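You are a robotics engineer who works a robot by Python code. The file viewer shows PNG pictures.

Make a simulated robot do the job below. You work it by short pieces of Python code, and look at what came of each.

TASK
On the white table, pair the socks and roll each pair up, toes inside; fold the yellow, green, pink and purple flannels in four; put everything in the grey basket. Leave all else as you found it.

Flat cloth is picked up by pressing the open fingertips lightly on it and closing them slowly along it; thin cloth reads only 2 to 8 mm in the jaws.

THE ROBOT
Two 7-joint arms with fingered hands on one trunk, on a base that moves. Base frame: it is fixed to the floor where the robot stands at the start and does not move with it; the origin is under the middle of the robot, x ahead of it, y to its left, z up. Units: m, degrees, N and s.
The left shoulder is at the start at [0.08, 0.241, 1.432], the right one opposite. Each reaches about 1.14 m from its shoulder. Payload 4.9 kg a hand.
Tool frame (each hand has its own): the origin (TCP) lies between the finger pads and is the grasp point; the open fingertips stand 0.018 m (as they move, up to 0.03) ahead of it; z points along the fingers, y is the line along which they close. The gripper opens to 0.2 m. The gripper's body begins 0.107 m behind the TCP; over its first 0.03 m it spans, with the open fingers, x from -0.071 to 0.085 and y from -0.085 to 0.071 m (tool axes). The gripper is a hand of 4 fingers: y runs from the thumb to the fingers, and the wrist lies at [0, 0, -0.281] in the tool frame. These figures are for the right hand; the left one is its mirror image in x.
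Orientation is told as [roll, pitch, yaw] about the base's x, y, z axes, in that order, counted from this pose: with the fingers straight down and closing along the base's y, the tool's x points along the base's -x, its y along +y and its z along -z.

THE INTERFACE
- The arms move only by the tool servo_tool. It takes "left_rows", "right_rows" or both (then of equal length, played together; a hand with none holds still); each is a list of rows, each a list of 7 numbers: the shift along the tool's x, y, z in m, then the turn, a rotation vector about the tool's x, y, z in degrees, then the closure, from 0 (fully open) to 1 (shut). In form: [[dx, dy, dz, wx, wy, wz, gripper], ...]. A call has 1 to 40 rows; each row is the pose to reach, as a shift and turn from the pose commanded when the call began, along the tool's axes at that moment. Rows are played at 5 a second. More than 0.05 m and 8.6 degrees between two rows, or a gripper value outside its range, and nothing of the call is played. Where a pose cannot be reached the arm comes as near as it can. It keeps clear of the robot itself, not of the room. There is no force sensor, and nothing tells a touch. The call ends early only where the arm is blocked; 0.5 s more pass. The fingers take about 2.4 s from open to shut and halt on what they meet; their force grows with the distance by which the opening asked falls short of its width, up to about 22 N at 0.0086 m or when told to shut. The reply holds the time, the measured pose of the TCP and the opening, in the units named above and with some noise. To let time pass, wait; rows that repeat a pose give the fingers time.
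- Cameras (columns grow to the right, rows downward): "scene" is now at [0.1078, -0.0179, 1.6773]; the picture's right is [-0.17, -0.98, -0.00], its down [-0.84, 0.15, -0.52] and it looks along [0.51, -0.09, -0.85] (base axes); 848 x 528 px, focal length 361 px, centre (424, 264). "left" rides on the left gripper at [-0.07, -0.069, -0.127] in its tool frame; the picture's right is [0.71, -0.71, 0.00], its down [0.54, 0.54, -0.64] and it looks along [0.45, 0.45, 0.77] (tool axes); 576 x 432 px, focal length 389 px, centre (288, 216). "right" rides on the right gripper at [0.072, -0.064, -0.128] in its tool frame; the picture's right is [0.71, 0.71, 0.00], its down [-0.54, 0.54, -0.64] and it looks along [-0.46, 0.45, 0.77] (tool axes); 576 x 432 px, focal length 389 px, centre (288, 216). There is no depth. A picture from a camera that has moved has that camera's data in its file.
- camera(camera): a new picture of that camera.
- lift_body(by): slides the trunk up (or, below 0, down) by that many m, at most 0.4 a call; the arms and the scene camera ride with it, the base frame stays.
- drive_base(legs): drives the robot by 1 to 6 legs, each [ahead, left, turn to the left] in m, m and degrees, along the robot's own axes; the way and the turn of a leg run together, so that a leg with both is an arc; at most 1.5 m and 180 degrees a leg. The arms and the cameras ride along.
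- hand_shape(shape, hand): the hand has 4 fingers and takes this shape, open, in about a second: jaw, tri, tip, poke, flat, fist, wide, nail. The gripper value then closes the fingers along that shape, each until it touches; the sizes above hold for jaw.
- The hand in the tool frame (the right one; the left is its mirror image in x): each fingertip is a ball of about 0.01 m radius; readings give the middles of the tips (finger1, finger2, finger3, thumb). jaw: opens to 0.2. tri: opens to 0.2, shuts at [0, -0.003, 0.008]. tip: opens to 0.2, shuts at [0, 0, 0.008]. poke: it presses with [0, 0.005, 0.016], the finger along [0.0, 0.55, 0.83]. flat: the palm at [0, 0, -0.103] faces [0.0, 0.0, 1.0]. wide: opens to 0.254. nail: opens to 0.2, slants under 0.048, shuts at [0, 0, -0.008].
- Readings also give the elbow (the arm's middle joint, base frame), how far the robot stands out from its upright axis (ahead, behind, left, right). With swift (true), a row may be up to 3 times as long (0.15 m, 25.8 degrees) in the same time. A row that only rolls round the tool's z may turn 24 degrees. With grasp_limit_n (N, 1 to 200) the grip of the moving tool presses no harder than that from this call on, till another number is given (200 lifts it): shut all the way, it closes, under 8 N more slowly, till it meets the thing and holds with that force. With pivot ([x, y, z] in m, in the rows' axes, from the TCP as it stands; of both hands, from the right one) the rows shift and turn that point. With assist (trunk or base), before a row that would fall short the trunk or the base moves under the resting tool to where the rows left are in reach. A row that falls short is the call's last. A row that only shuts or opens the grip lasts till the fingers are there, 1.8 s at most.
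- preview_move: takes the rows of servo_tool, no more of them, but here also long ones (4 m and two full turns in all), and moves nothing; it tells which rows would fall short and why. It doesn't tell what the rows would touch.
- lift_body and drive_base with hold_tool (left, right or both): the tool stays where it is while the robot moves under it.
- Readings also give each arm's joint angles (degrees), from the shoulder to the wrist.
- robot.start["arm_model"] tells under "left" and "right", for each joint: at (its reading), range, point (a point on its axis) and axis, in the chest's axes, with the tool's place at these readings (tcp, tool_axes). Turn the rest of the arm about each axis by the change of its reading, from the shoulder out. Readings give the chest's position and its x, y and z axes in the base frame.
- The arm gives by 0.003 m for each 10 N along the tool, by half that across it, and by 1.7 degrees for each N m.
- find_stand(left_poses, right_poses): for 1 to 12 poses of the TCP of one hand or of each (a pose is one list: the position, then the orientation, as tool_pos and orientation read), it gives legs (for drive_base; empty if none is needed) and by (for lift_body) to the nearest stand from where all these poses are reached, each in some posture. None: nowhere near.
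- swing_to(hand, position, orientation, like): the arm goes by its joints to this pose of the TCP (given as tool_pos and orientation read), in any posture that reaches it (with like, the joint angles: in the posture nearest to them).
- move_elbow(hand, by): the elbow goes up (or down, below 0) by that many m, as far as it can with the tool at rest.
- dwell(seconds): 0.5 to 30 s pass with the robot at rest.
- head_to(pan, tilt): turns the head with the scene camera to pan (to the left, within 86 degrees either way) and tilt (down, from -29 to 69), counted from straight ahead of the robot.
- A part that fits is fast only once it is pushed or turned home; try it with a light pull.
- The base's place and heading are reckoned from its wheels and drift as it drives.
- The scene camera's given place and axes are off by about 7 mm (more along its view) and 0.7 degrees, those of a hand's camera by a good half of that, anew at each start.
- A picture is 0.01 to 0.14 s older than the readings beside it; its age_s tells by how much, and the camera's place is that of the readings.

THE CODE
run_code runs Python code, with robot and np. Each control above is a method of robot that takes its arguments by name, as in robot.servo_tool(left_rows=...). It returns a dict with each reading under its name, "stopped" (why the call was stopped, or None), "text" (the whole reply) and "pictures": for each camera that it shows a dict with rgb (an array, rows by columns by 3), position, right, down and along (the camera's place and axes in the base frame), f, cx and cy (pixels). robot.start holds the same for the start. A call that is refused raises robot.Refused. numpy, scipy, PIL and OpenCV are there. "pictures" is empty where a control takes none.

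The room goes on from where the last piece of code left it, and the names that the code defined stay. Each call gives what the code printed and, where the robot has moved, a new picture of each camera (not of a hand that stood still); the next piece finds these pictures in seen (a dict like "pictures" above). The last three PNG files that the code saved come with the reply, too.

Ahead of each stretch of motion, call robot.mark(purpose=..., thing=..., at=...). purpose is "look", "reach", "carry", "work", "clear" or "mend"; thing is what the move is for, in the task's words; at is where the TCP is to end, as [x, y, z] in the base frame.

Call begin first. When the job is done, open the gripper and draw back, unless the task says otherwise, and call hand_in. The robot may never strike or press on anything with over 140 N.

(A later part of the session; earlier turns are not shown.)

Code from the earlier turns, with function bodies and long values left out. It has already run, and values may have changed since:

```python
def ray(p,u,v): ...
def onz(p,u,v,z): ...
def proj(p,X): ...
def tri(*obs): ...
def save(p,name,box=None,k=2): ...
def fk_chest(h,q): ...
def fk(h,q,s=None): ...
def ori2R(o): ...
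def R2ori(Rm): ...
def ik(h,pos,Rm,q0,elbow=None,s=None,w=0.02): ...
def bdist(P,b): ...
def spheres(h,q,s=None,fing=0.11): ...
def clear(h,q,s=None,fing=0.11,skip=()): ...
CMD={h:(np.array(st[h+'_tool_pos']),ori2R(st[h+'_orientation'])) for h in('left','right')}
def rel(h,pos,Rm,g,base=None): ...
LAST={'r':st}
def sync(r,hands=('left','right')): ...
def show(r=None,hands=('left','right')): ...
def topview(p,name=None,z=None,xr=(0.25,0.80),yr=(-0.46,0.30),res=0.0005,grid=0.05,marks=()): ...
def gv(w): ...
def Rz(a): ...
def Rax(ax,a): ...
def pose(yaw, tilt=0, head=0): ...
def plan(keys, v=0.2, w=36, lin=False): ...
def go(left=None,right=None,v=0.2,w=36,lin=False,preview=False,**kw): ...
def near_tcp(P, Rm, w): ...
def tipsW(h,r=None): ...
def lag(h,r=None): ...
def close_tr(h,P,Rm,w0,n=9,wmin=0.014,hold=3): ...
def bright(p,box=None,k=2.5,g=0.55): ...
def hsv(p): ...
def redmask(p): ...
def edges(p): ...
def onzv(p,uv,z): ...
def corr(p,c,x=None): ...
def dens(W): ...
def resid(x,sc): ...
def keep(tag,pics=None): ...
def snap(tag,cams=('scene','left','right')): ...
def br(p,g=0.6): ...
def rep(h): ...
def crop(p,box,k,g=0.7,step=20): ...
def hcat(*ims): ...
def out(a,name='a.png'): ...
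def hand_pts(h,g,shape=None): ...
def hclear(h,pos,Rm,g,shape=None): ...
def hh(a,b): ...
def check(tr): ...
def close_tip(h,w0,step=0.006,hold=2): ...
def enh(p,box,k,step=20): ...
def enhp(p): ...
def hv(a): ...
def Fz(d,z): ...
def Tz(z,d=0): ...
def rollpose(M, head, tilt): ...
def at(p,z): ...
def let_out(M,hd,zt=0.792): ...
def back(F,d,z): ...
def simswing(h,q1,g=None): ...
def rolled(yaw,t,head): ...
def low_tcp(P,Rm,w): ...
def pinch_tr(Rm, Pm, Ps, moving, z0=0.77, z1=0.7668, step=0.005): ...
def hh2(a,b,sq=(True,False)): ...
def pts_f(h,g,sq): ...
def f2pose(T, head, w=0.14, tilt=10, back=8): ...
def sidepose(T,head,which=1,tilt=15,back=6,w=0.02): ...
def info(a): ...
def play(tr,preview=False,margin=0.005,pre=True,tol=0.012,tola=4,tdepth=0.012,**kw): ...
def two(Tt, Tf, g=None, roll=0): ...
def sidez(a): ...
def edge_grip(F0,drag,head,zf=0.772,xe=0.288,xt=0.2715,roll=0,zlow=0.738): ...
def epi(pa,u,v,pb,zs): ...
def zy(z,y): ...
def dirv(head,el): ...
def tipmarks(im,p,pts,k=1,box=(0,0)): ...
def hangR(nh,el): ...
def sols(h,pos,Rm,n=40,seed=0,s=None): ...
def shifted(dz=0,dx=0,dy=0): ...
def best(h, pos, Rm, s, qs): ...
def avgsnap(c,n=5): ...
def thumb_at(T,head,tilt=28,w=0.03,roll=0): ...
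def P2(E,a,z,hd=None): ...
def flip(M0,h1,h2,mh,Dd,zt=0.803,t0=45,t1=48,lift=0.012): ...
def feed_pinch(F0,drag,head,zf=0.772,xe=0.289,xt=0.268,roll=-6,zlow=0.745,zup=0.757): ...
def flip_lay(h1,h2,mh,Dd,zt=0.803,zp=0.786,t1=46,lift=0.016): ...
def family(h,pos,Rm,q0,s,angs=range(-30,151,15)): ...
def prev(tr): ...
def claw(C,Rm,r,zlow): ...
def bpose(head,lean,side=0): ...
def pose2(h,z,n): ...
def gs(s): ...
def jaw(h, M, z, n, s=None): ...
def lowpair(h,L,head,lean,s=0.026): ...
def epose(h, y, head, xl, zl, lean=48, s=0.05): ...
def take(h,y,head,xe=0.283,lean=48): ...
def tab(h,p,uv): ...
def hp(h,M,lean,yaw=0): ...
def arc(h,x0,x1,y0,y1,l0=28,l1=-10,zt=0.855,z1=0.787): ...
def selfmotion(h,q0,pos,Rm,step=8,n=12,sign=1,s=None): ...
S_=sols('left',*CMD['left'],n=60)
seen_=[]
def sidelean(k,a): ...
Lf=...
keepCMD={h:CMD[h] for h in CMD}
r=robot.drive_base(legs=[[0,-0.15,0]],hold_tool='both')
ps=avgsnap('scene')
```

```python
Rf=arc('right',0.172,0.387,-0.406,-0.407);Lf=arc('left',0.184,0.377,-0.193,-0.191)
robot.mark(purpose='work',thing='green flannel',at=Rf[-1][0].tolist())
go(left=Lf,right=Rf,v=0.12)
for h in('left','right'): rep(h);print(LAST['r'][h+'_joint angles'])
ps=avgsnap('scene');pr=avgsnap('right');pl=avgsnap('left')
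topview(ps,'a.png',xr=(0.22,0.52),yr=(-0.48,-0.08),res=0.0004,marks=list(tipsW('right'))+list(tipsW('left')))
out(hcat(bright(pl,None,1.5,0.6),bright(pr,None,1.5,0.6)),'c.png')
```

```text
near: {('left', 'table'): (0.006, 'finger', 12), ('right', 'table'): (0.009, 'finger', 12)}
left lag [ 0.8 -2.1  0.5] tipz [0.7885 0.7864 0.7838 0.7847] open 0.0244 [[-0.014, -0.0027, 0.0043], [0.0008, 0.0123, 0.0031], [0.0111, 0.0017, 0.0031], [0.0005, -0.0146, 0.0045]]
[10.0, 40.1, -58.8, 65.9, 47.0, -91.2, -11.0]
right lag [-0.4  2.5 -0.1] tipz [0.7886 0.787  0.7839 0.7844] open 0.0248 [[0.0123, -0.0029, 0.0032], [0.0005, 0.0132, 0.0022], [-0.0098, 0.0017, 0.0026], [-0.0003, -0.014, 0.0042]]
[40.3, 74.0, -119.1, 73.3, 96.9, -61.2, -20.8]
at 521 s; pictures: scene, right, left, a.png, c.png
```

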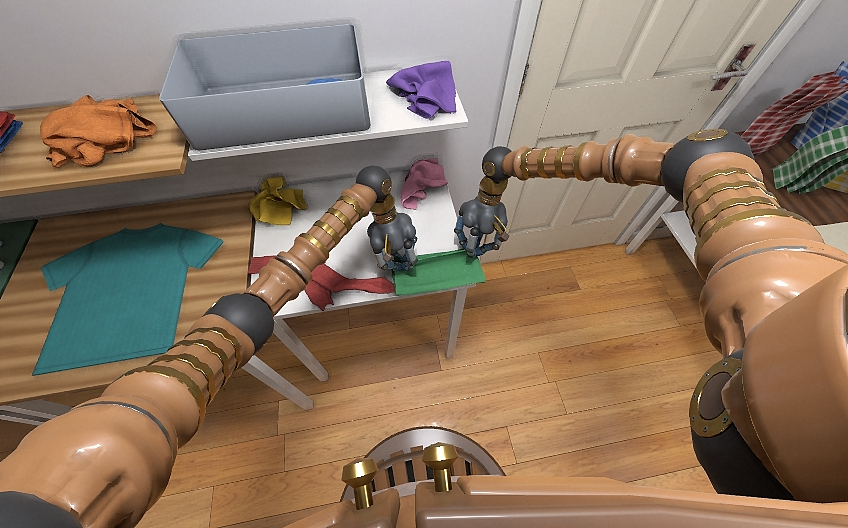

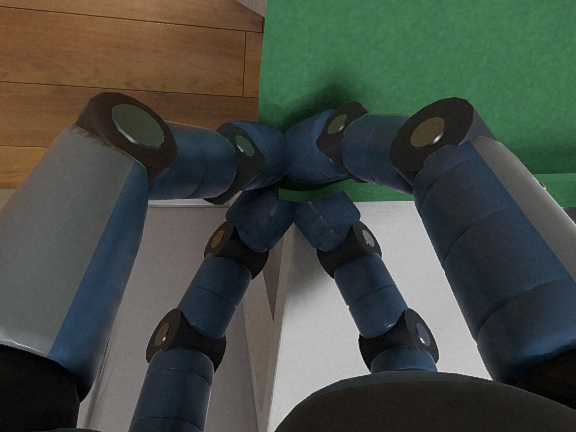

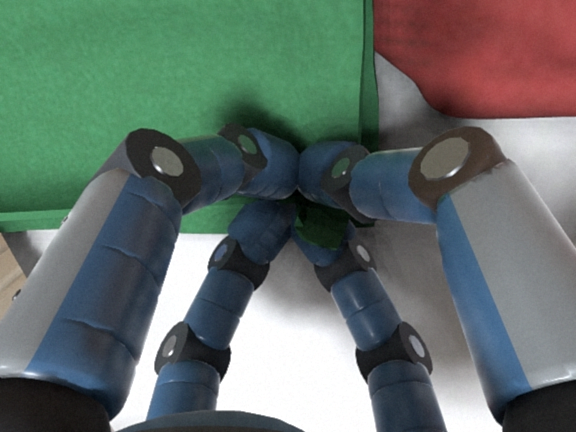

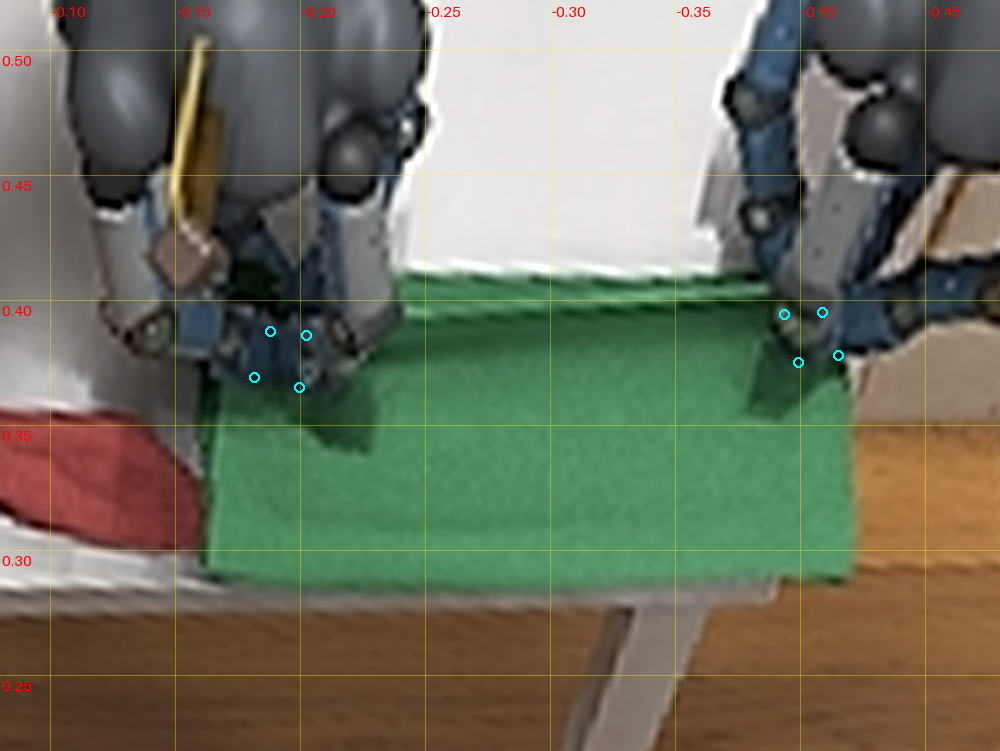

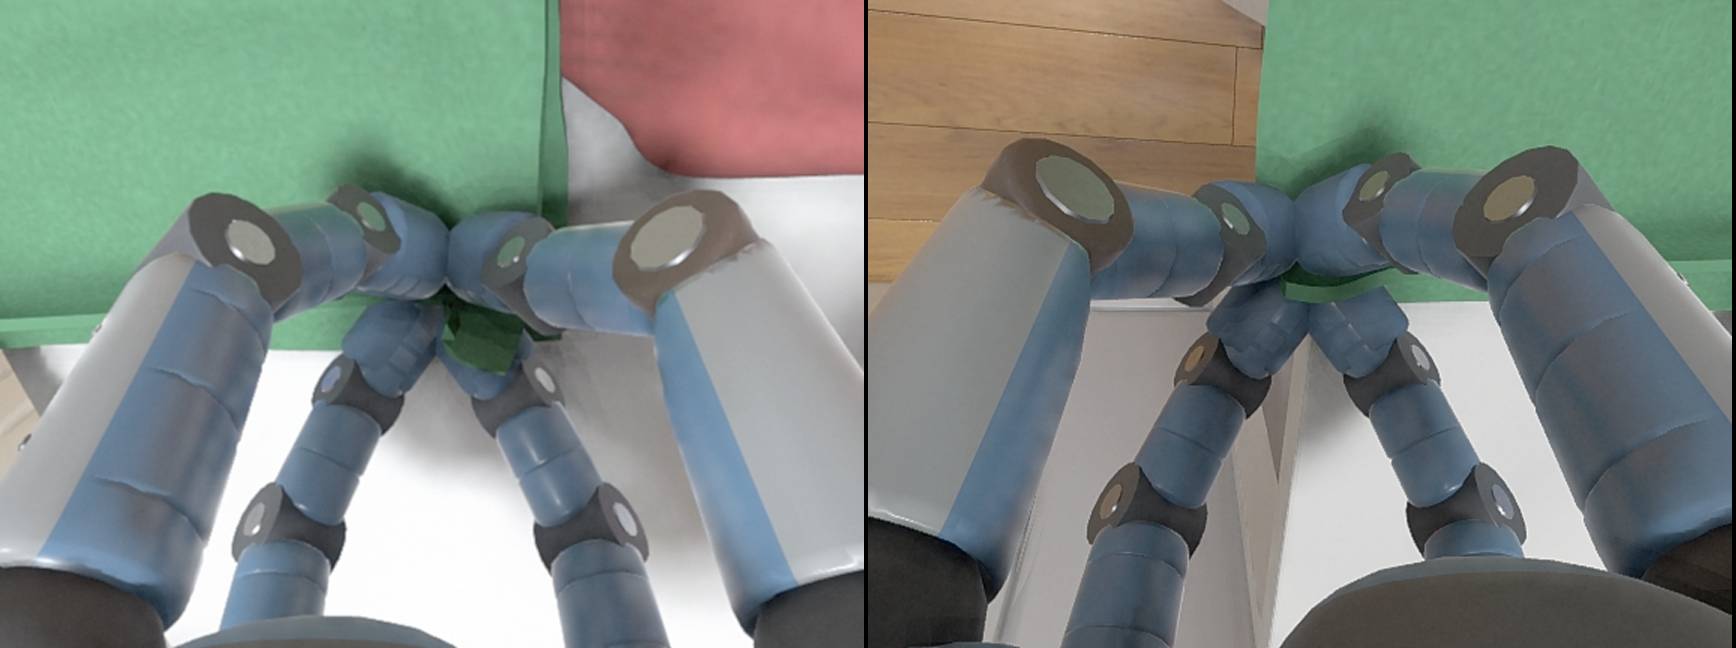

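```python
K={}
for h,dx in(('left',0.010),('right',0.007)):
    P,Rm=CMD[h];P=P+[dx,0.003,0]
    K[h]=[(P,Rm,1.0,0.4),(P+[0.014,0,0.008],Rm,gs(0.058),0.8),(P+[0.016,0,0.06],Rm,gs(0.062),0.6)]
robot.mark(purpose='clear',thing='green flannel',at=K['right'][-1][0].tolist())
go(**K)
ps=avgsnap('scene');pr=avgsnap('right');pl=avgsnap('left')
topview(ps,'a.png',xr=(0.22,0.52),yr=(-0.48,-0.08),res=0.0004)
out(hcat(bright(pl,None,1.5,0.6),bright(pr,None,1.5,0.6)),'c.png')
```

```text
near: {('left', 'table'): (0.005, 'finger', 2), ('right', 'table'): (0.009, 'finger', 0)}
at 524 s; pictures: scene, right, left, a.png, c.png
```

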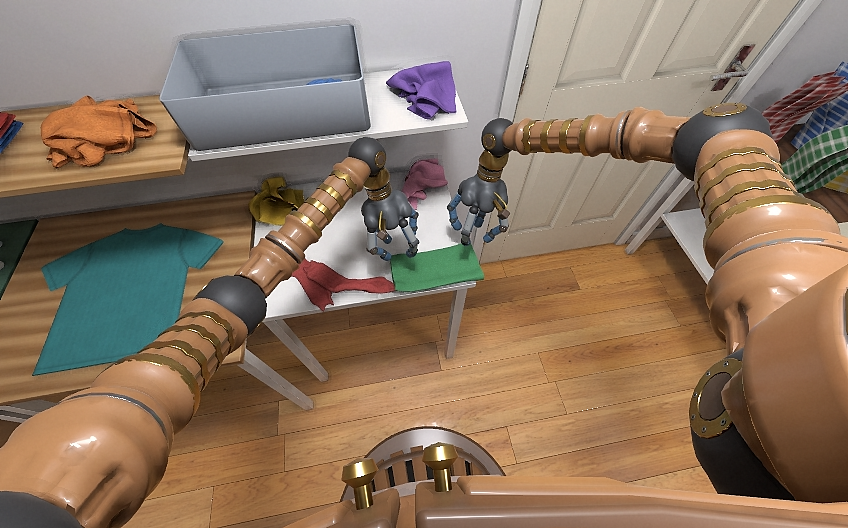

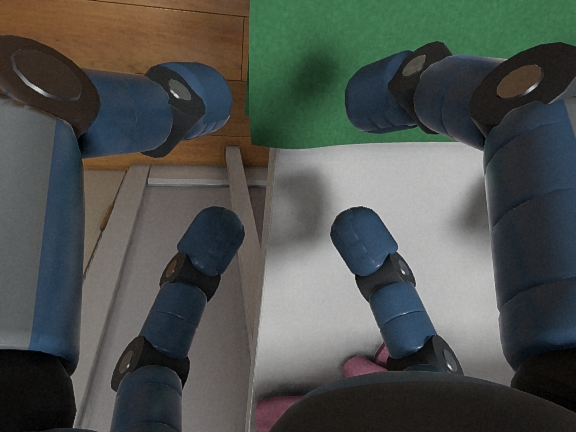

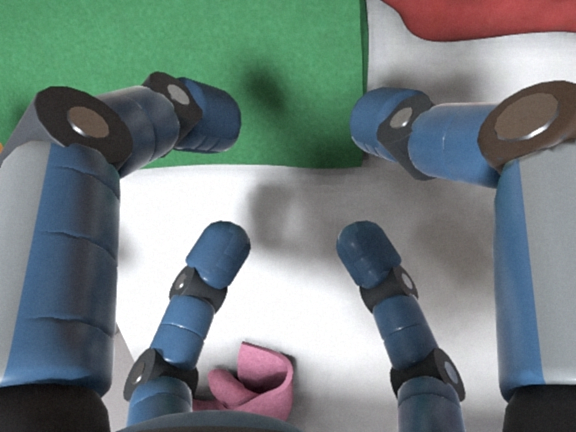

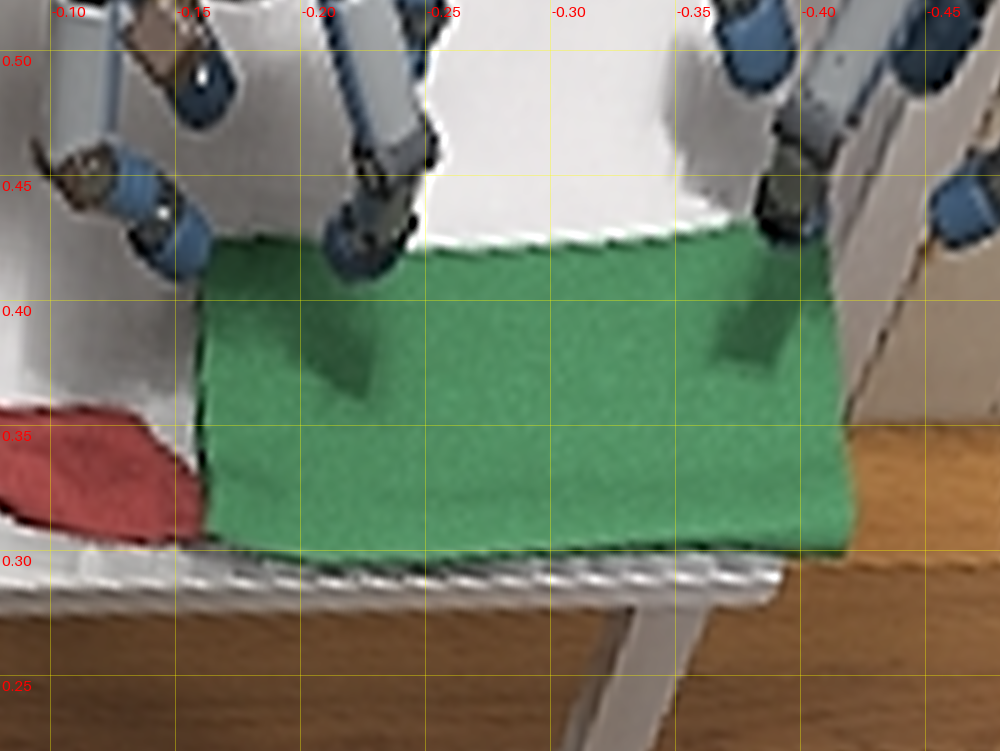

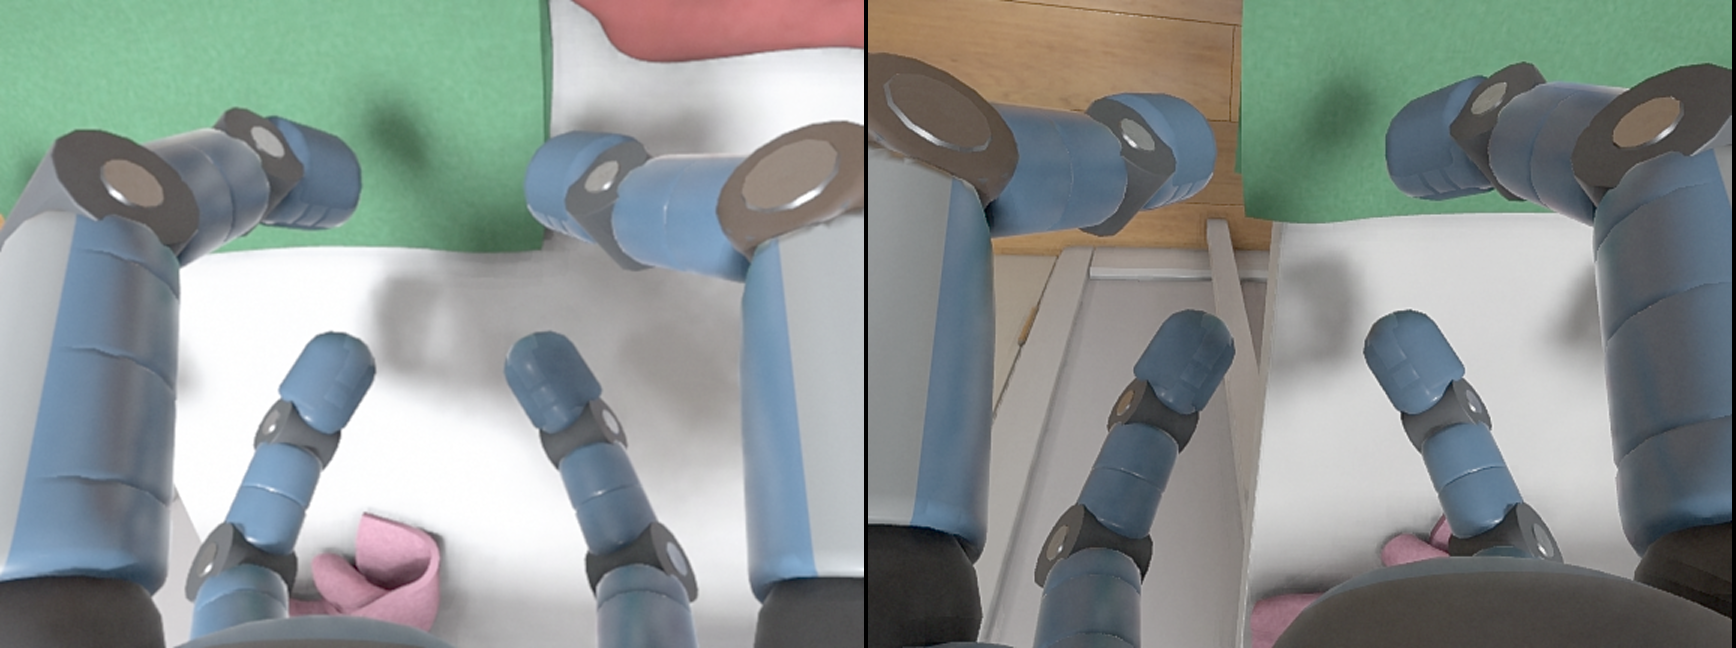

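```python
def side_pose(x,yl,zl,lean=48,s=0.05,head=90): return lowpair('right',[x,yl,zl],head,lean,s)
R_=[lowpair('right',[0.375,-0.46,0.84],50,20,0.055),side_pose(0.36,-0.475,0.765,42),side_pose(0.36,-0.452,0.742)]
L_=[lowpair('left',[0.36,-0.12,0.88],-12,5,0.06),lowpair('left',[0.32,-0.04,0.92],-12,10,0.07),lowpair('left',[0.29,0.03,0.93],-12,10,0.08)]
robot.mark(purpose='reach',thing='green flannel',at=R_[-1][0].tolist())
go(left=L_,right=R_);print(LAST['r']['right_joint angles'])
ps=avgsnap('scene');pr=avgsnap('right');pl=avgsnap('left')
topview(ps,'a.png',xr=(0.22,0.52),yr=(-0.48,-0.08),res=0.0004,marks=tipsW('right'))
out(hcat(bright(pl,None,1.5,0.6),crop(pr,(0,0,576,432),1.5,0.6,40)),'c.png')
```

```text
near: {('right', 'table'): (0.018, 'finger', 16)}
[61.1, 55.5, -106.5, 62.0, 118.2, -62.5, -149.6]
at 529 s; pictures: scene, right, left, a.png, c.png
```

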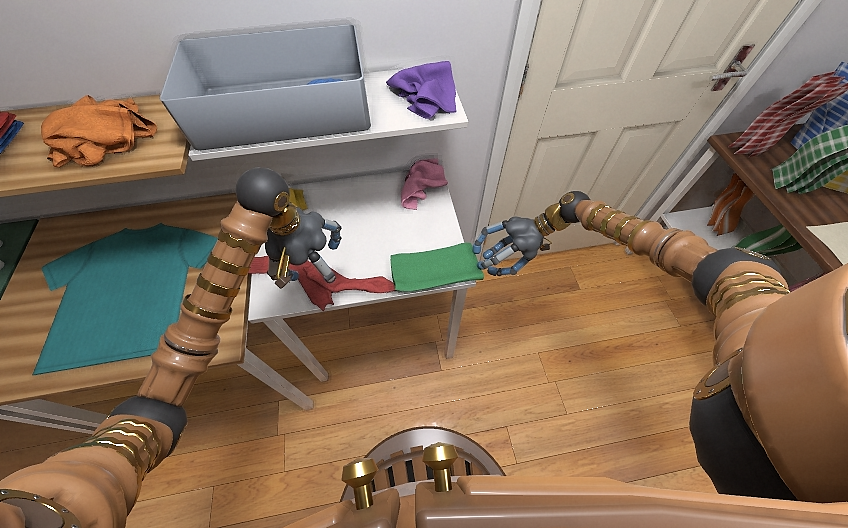

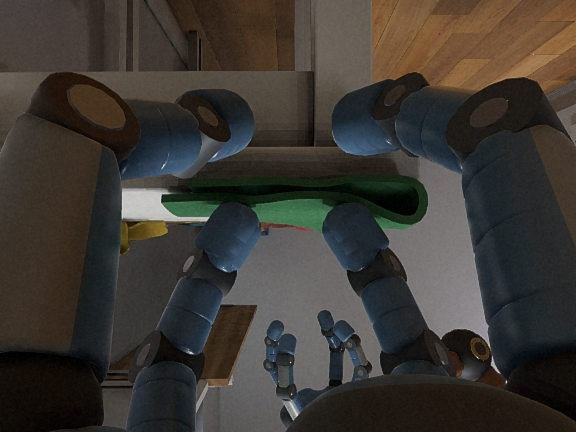

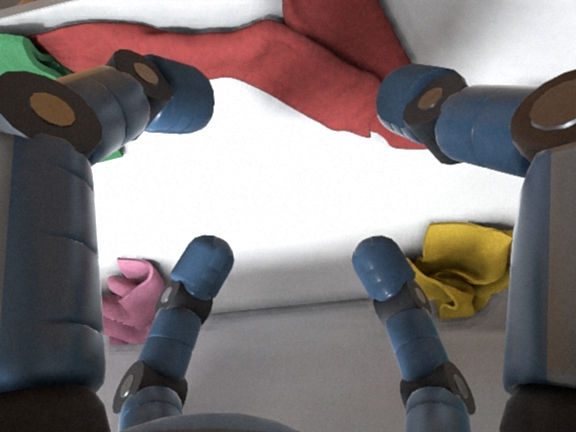

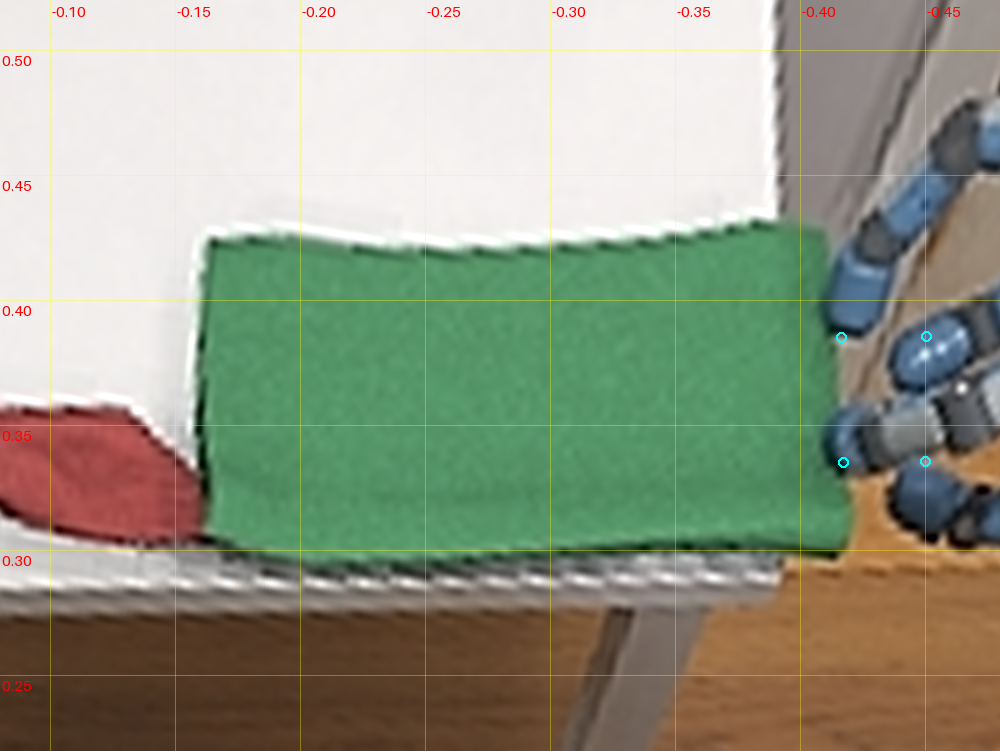

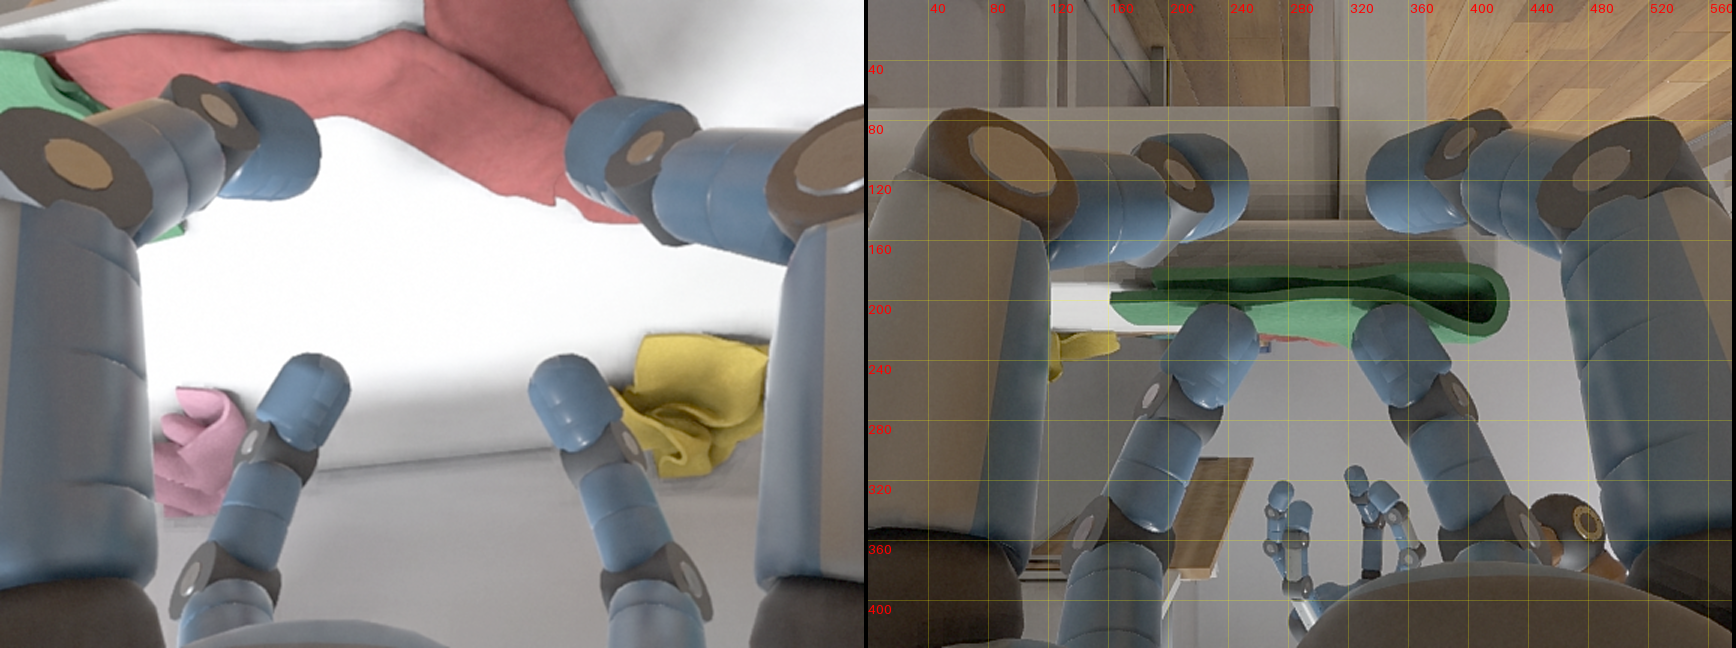

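```python
ye=-0.391
R_=[(*side_pose(0.364,ye-0.023,0.7475,48,0.05),0.6),(*side_pose(0.364,ye-0.0150,0.7565,48,0.03),0.5),(*side_pose(0.364,ye-0.0135,0.7585,48,0.026)[:2],1.0,0.6),(None,None,1.0,0.3)]
robot.mark(purpose='reach',thing='green flannel',at=R_[2][0].tolist())
go(right=R_);rep('right')
pr=avgsnap('right');ps=avgsnap('scene')
out(crop(pr,(100,120,480,280),3,0.5,20),'c.png')
topview(ps,'a.png',xr=(0.22,0.52),yr=(-0.48,-0.08),res=0.0004,marks=tipsW('right'))
print(tipsW('right').mean(0))
```

```text
near: {('right', 'table'): (-0.008, 'finger', 8)}
right lag [-0.7 -3.9  2. ] tipz [0.755  0.7777 0.7768 0.7607] open 0.0017 [[0.0163, -0.0016, 0.0136], [-0.0017, 0.0179, 0.0089], [-0.0186, 0.0015, 0.0105], [0.0001, -0.0115, 0.0099]]
[ 0.3628 -0.3943  0.7676]
at 531 s; pictures: scene, right, c.png, a.png
```

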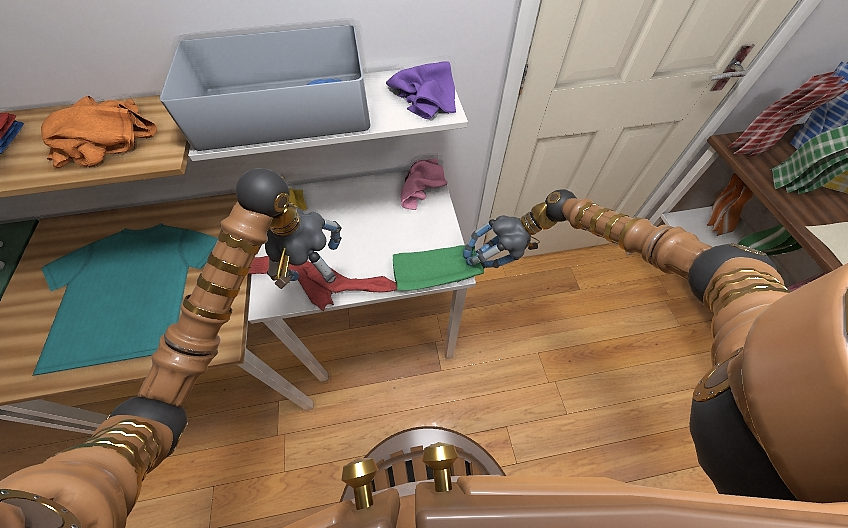

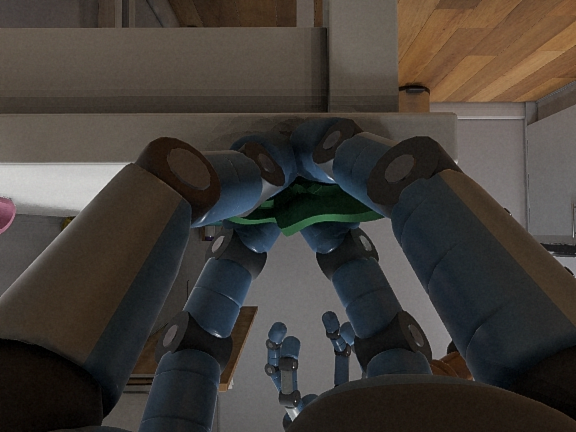

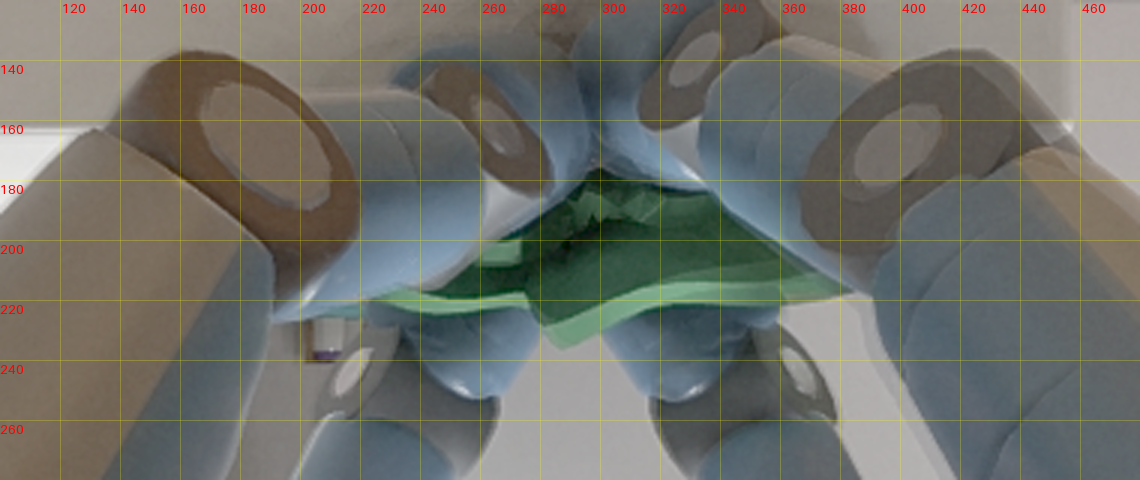

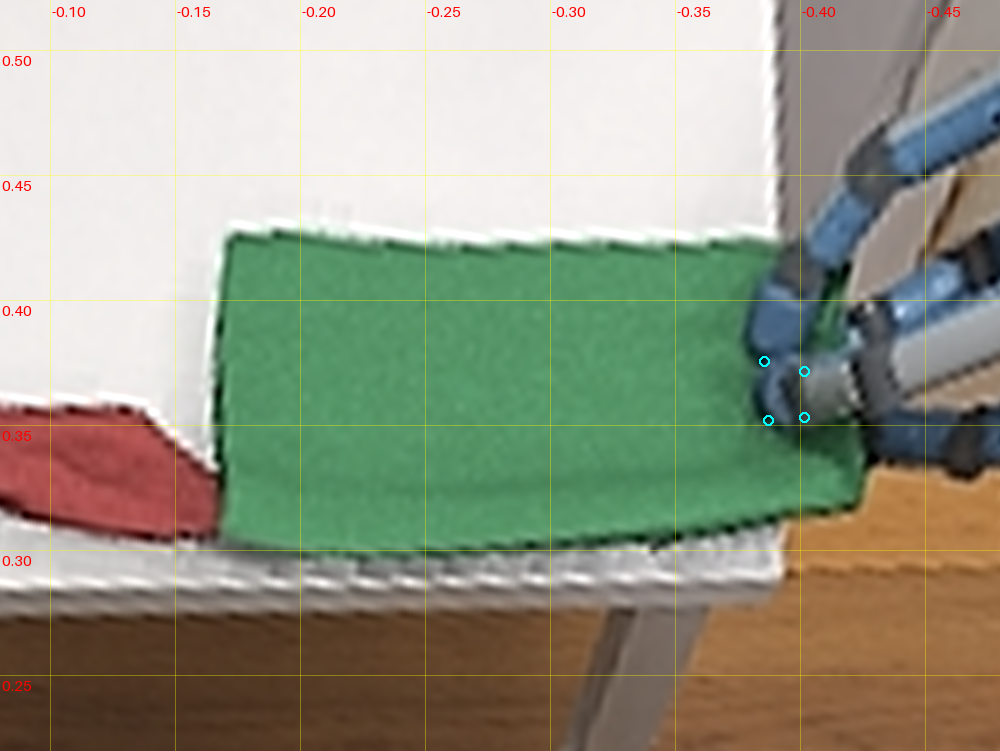

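```python
def sp(M,lean,head=90,s=None,h='right'): return jaw(h,M,dirv(head,lean-90),dirv(head,lean),s)
ks=[sp([0.364,-0.402,0.782],42),sp([0.364,-0.375,0.835],25),sp([0.364,-0.305,0.858],5),sp([0.364,-0.243,0.835],-14),sp([0.364,-0.213,0.795],-22)]
robot.mark(purpose='work',thing='green flannel',at=ks[-1][0].tolist())
play(plan({'right':ks},v=0.12),grasp_limit_n=8);rep('right')
pr=avgsnap('right');ps=avgsnap('scene')
out(bright(pr,None,2,0.55),'c.png')
topview(ps,'a.png',xr=(0.22,0.52),yr=(-0.44,-0.04),res=0.0004,marks=tipsW('right'))
print(tipsW('right').mean(0))
```

```text
near: {('right', 'table'): (0.005, 'finger', 0), ('both', 'hands'): (0.022, '', 13)}
right lag [-0.2  2.3  1.3] tipz [0.7946 0.7884 0.786  0.7948] open 0.0 [[0.0134, -0.0018, 0.0111], [-0.0018, 0.0146, 0.0088], [-0.0183, 0.0024, 0.0102], [0.0001, -0.0115, 0.0099]]
[ 0.3643 -0.2109  0.7909]
at 535 s; pictures: scene, right, c.png, a.png
```

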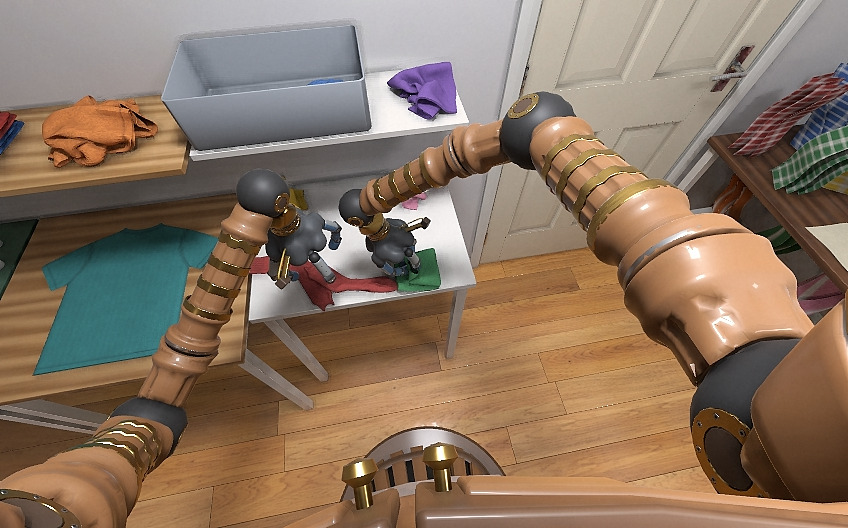

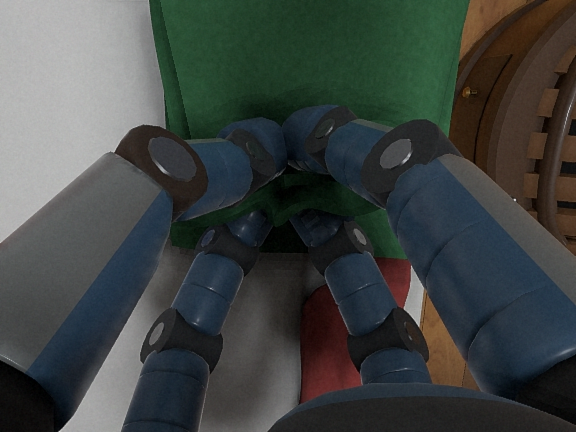

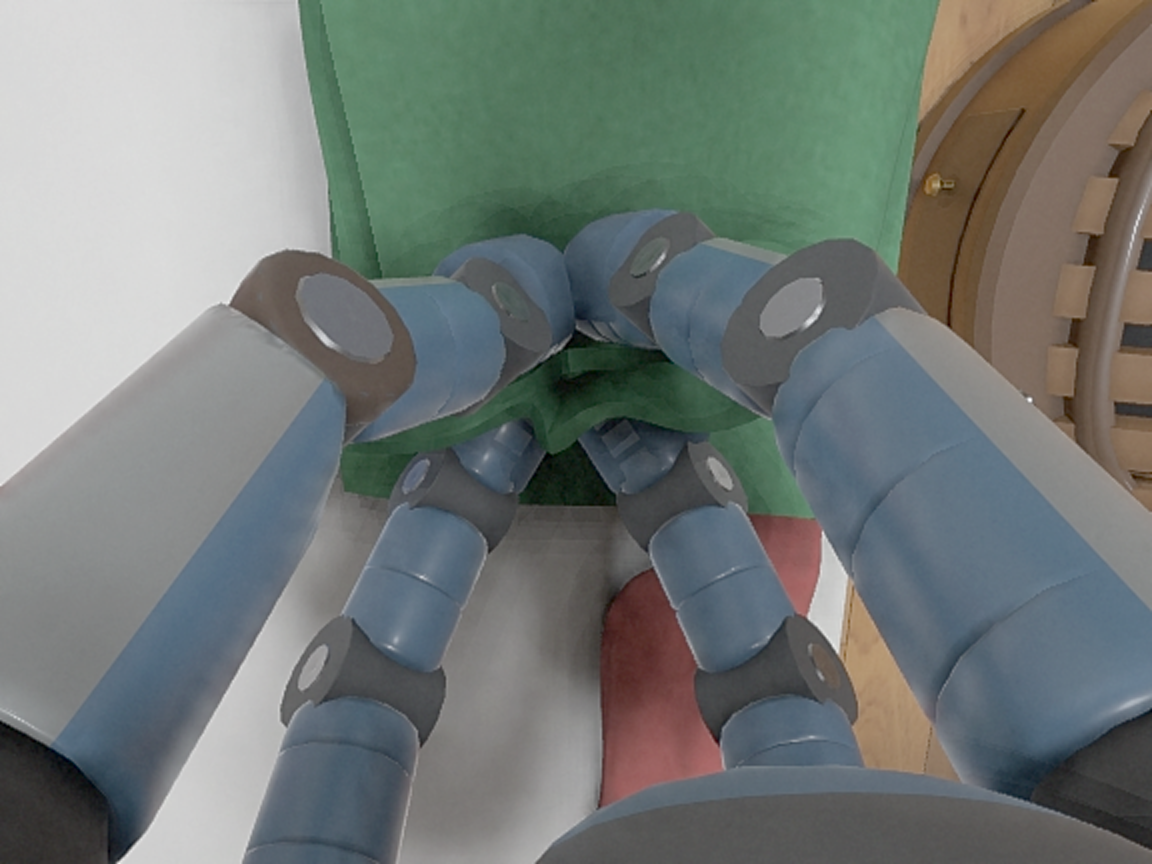

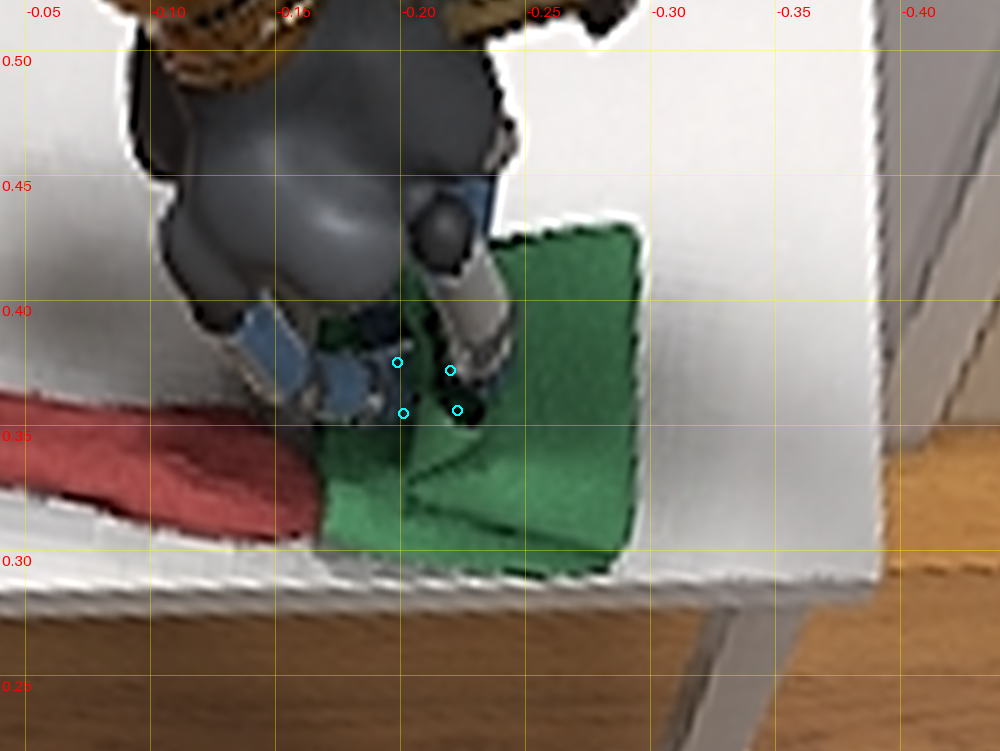

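```python
P,Rm=CMD['right'];Pl,Rl=CMD['left']
R_=[(P+[0,0.004,0.004],Rm,gs(0.03),0.5),(P+[0,0.026,0.014],Rm,gs(0.07),0.8),(P+[0,0.02,0.07],sp([0,0,0],-8)[1],gs(0.07),0.6),(P+[-0.02,-0.10,0.15],sp([0,0,0],10,70)[1],gs(0.07),0.6)]
L_=[(Pl+[0,0.03,0],None,None),(Pl+[0,0.06,0.0],None,None),(Pl+[0,0.07,0.0],None,None),(Pl+[0,0.07,0],None,None)]
robot.mark(purpose='clear',thing='green flannel',at=R_[-1][0].tolist())
go(left=L_,right=R_)
pr=avgsnap('right');ps=avgsnap('scene');pl=avgsnap('left')
out(hcat(bright(pl,None,1.5,0.6),bright(pr,None,1.5,0.6)),'c.png')
topview(ps,'a.png',xr=(0.22,0.56),yr=(-0.42,0.28),res=0.0005)
```

```text
near: {('right', 'table'): (0.017, 'finger', 0)}
at 539 s; pictures: scene, right, left, c.png, a.png
```

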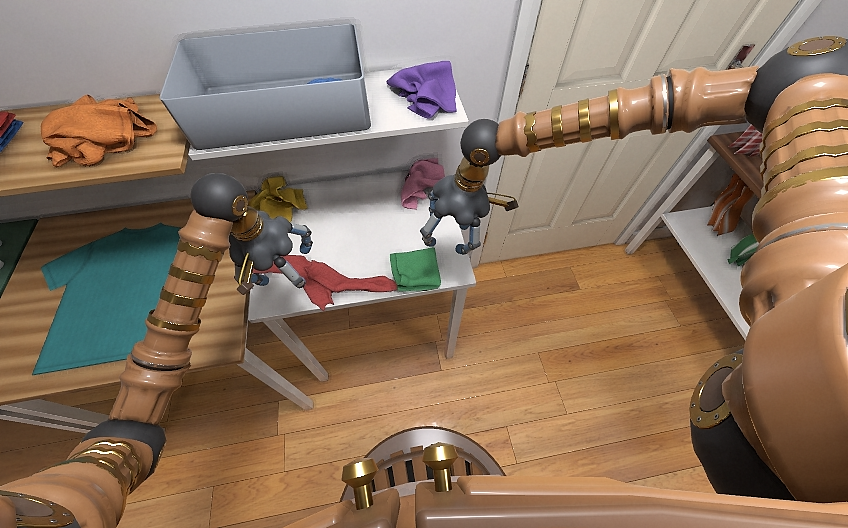

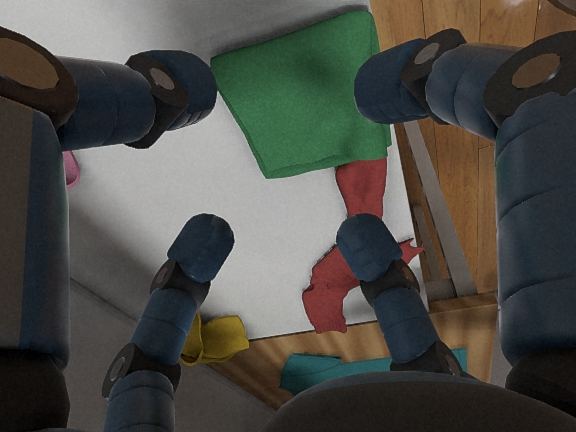

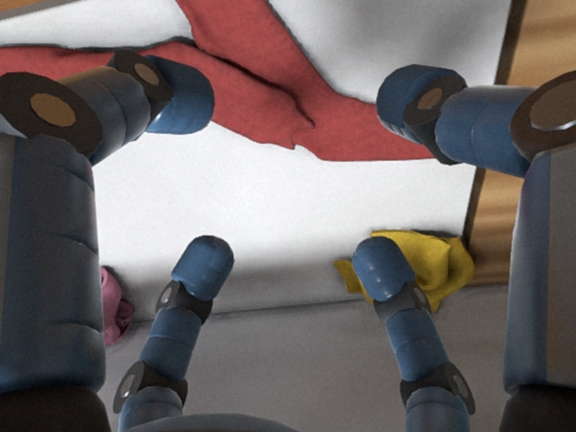

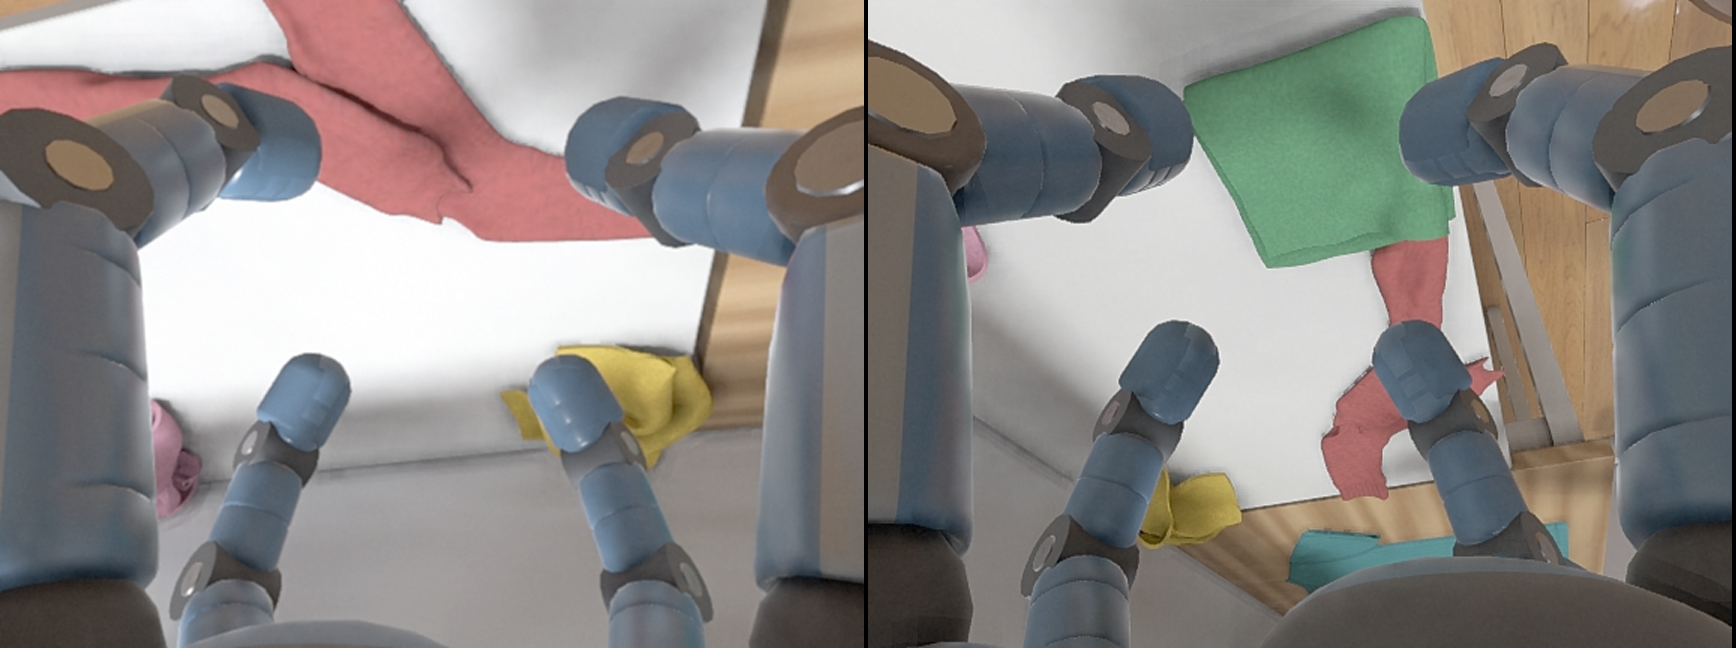

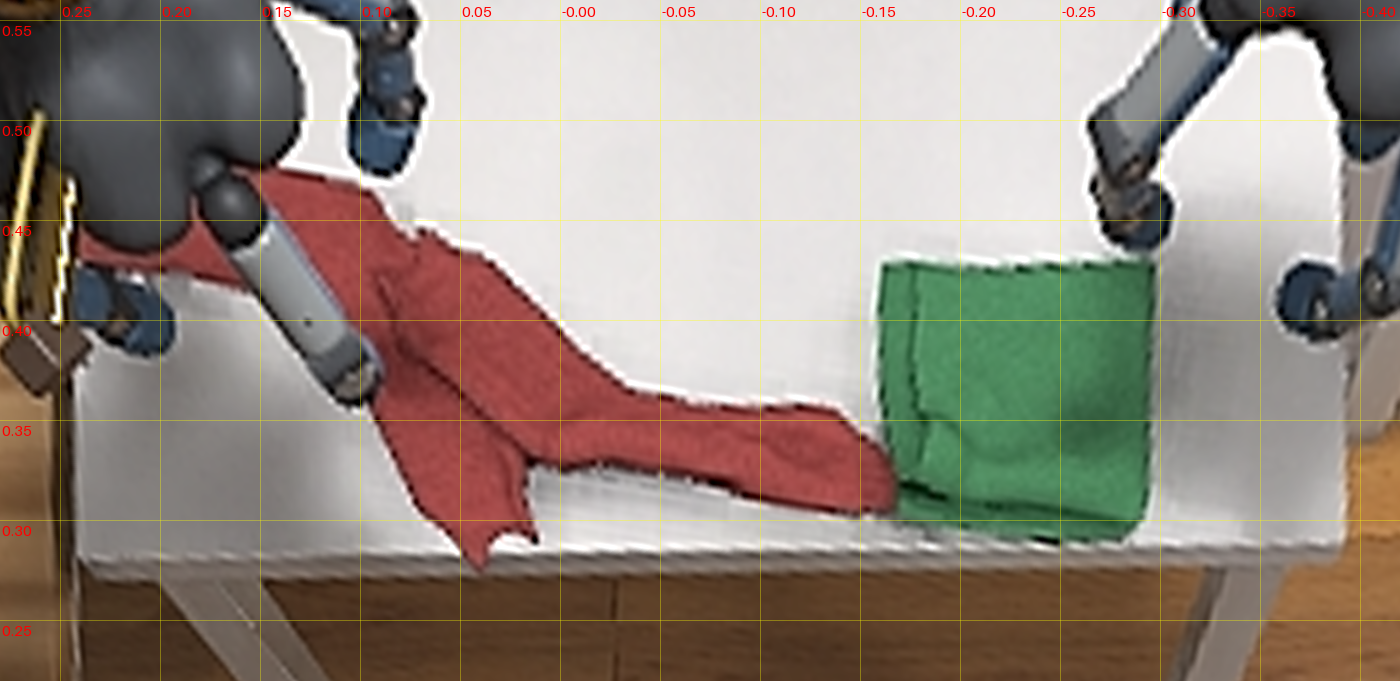

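```python
pl=avgsnap('left',8);pr=avgsnap('right',8);ps=avgsnap('scene',12)
im=topview(ps,None,xr=(0.26,0.50),yr=(-0.20,0.16),res=0.0003).astype(float)
g=np.clip((im[...,0]-90)/(215-90),0,1)*255;out(g.astype(np.uint8),'a.png')
out(bright(pl,(0,0,480,200),2.6,1.2),'b.png')
out(bright(pr,(280,130,460,340),5,0.6),'c.png')
```

```text
at 539 s; pictures: a.png, b.png, c.png
```

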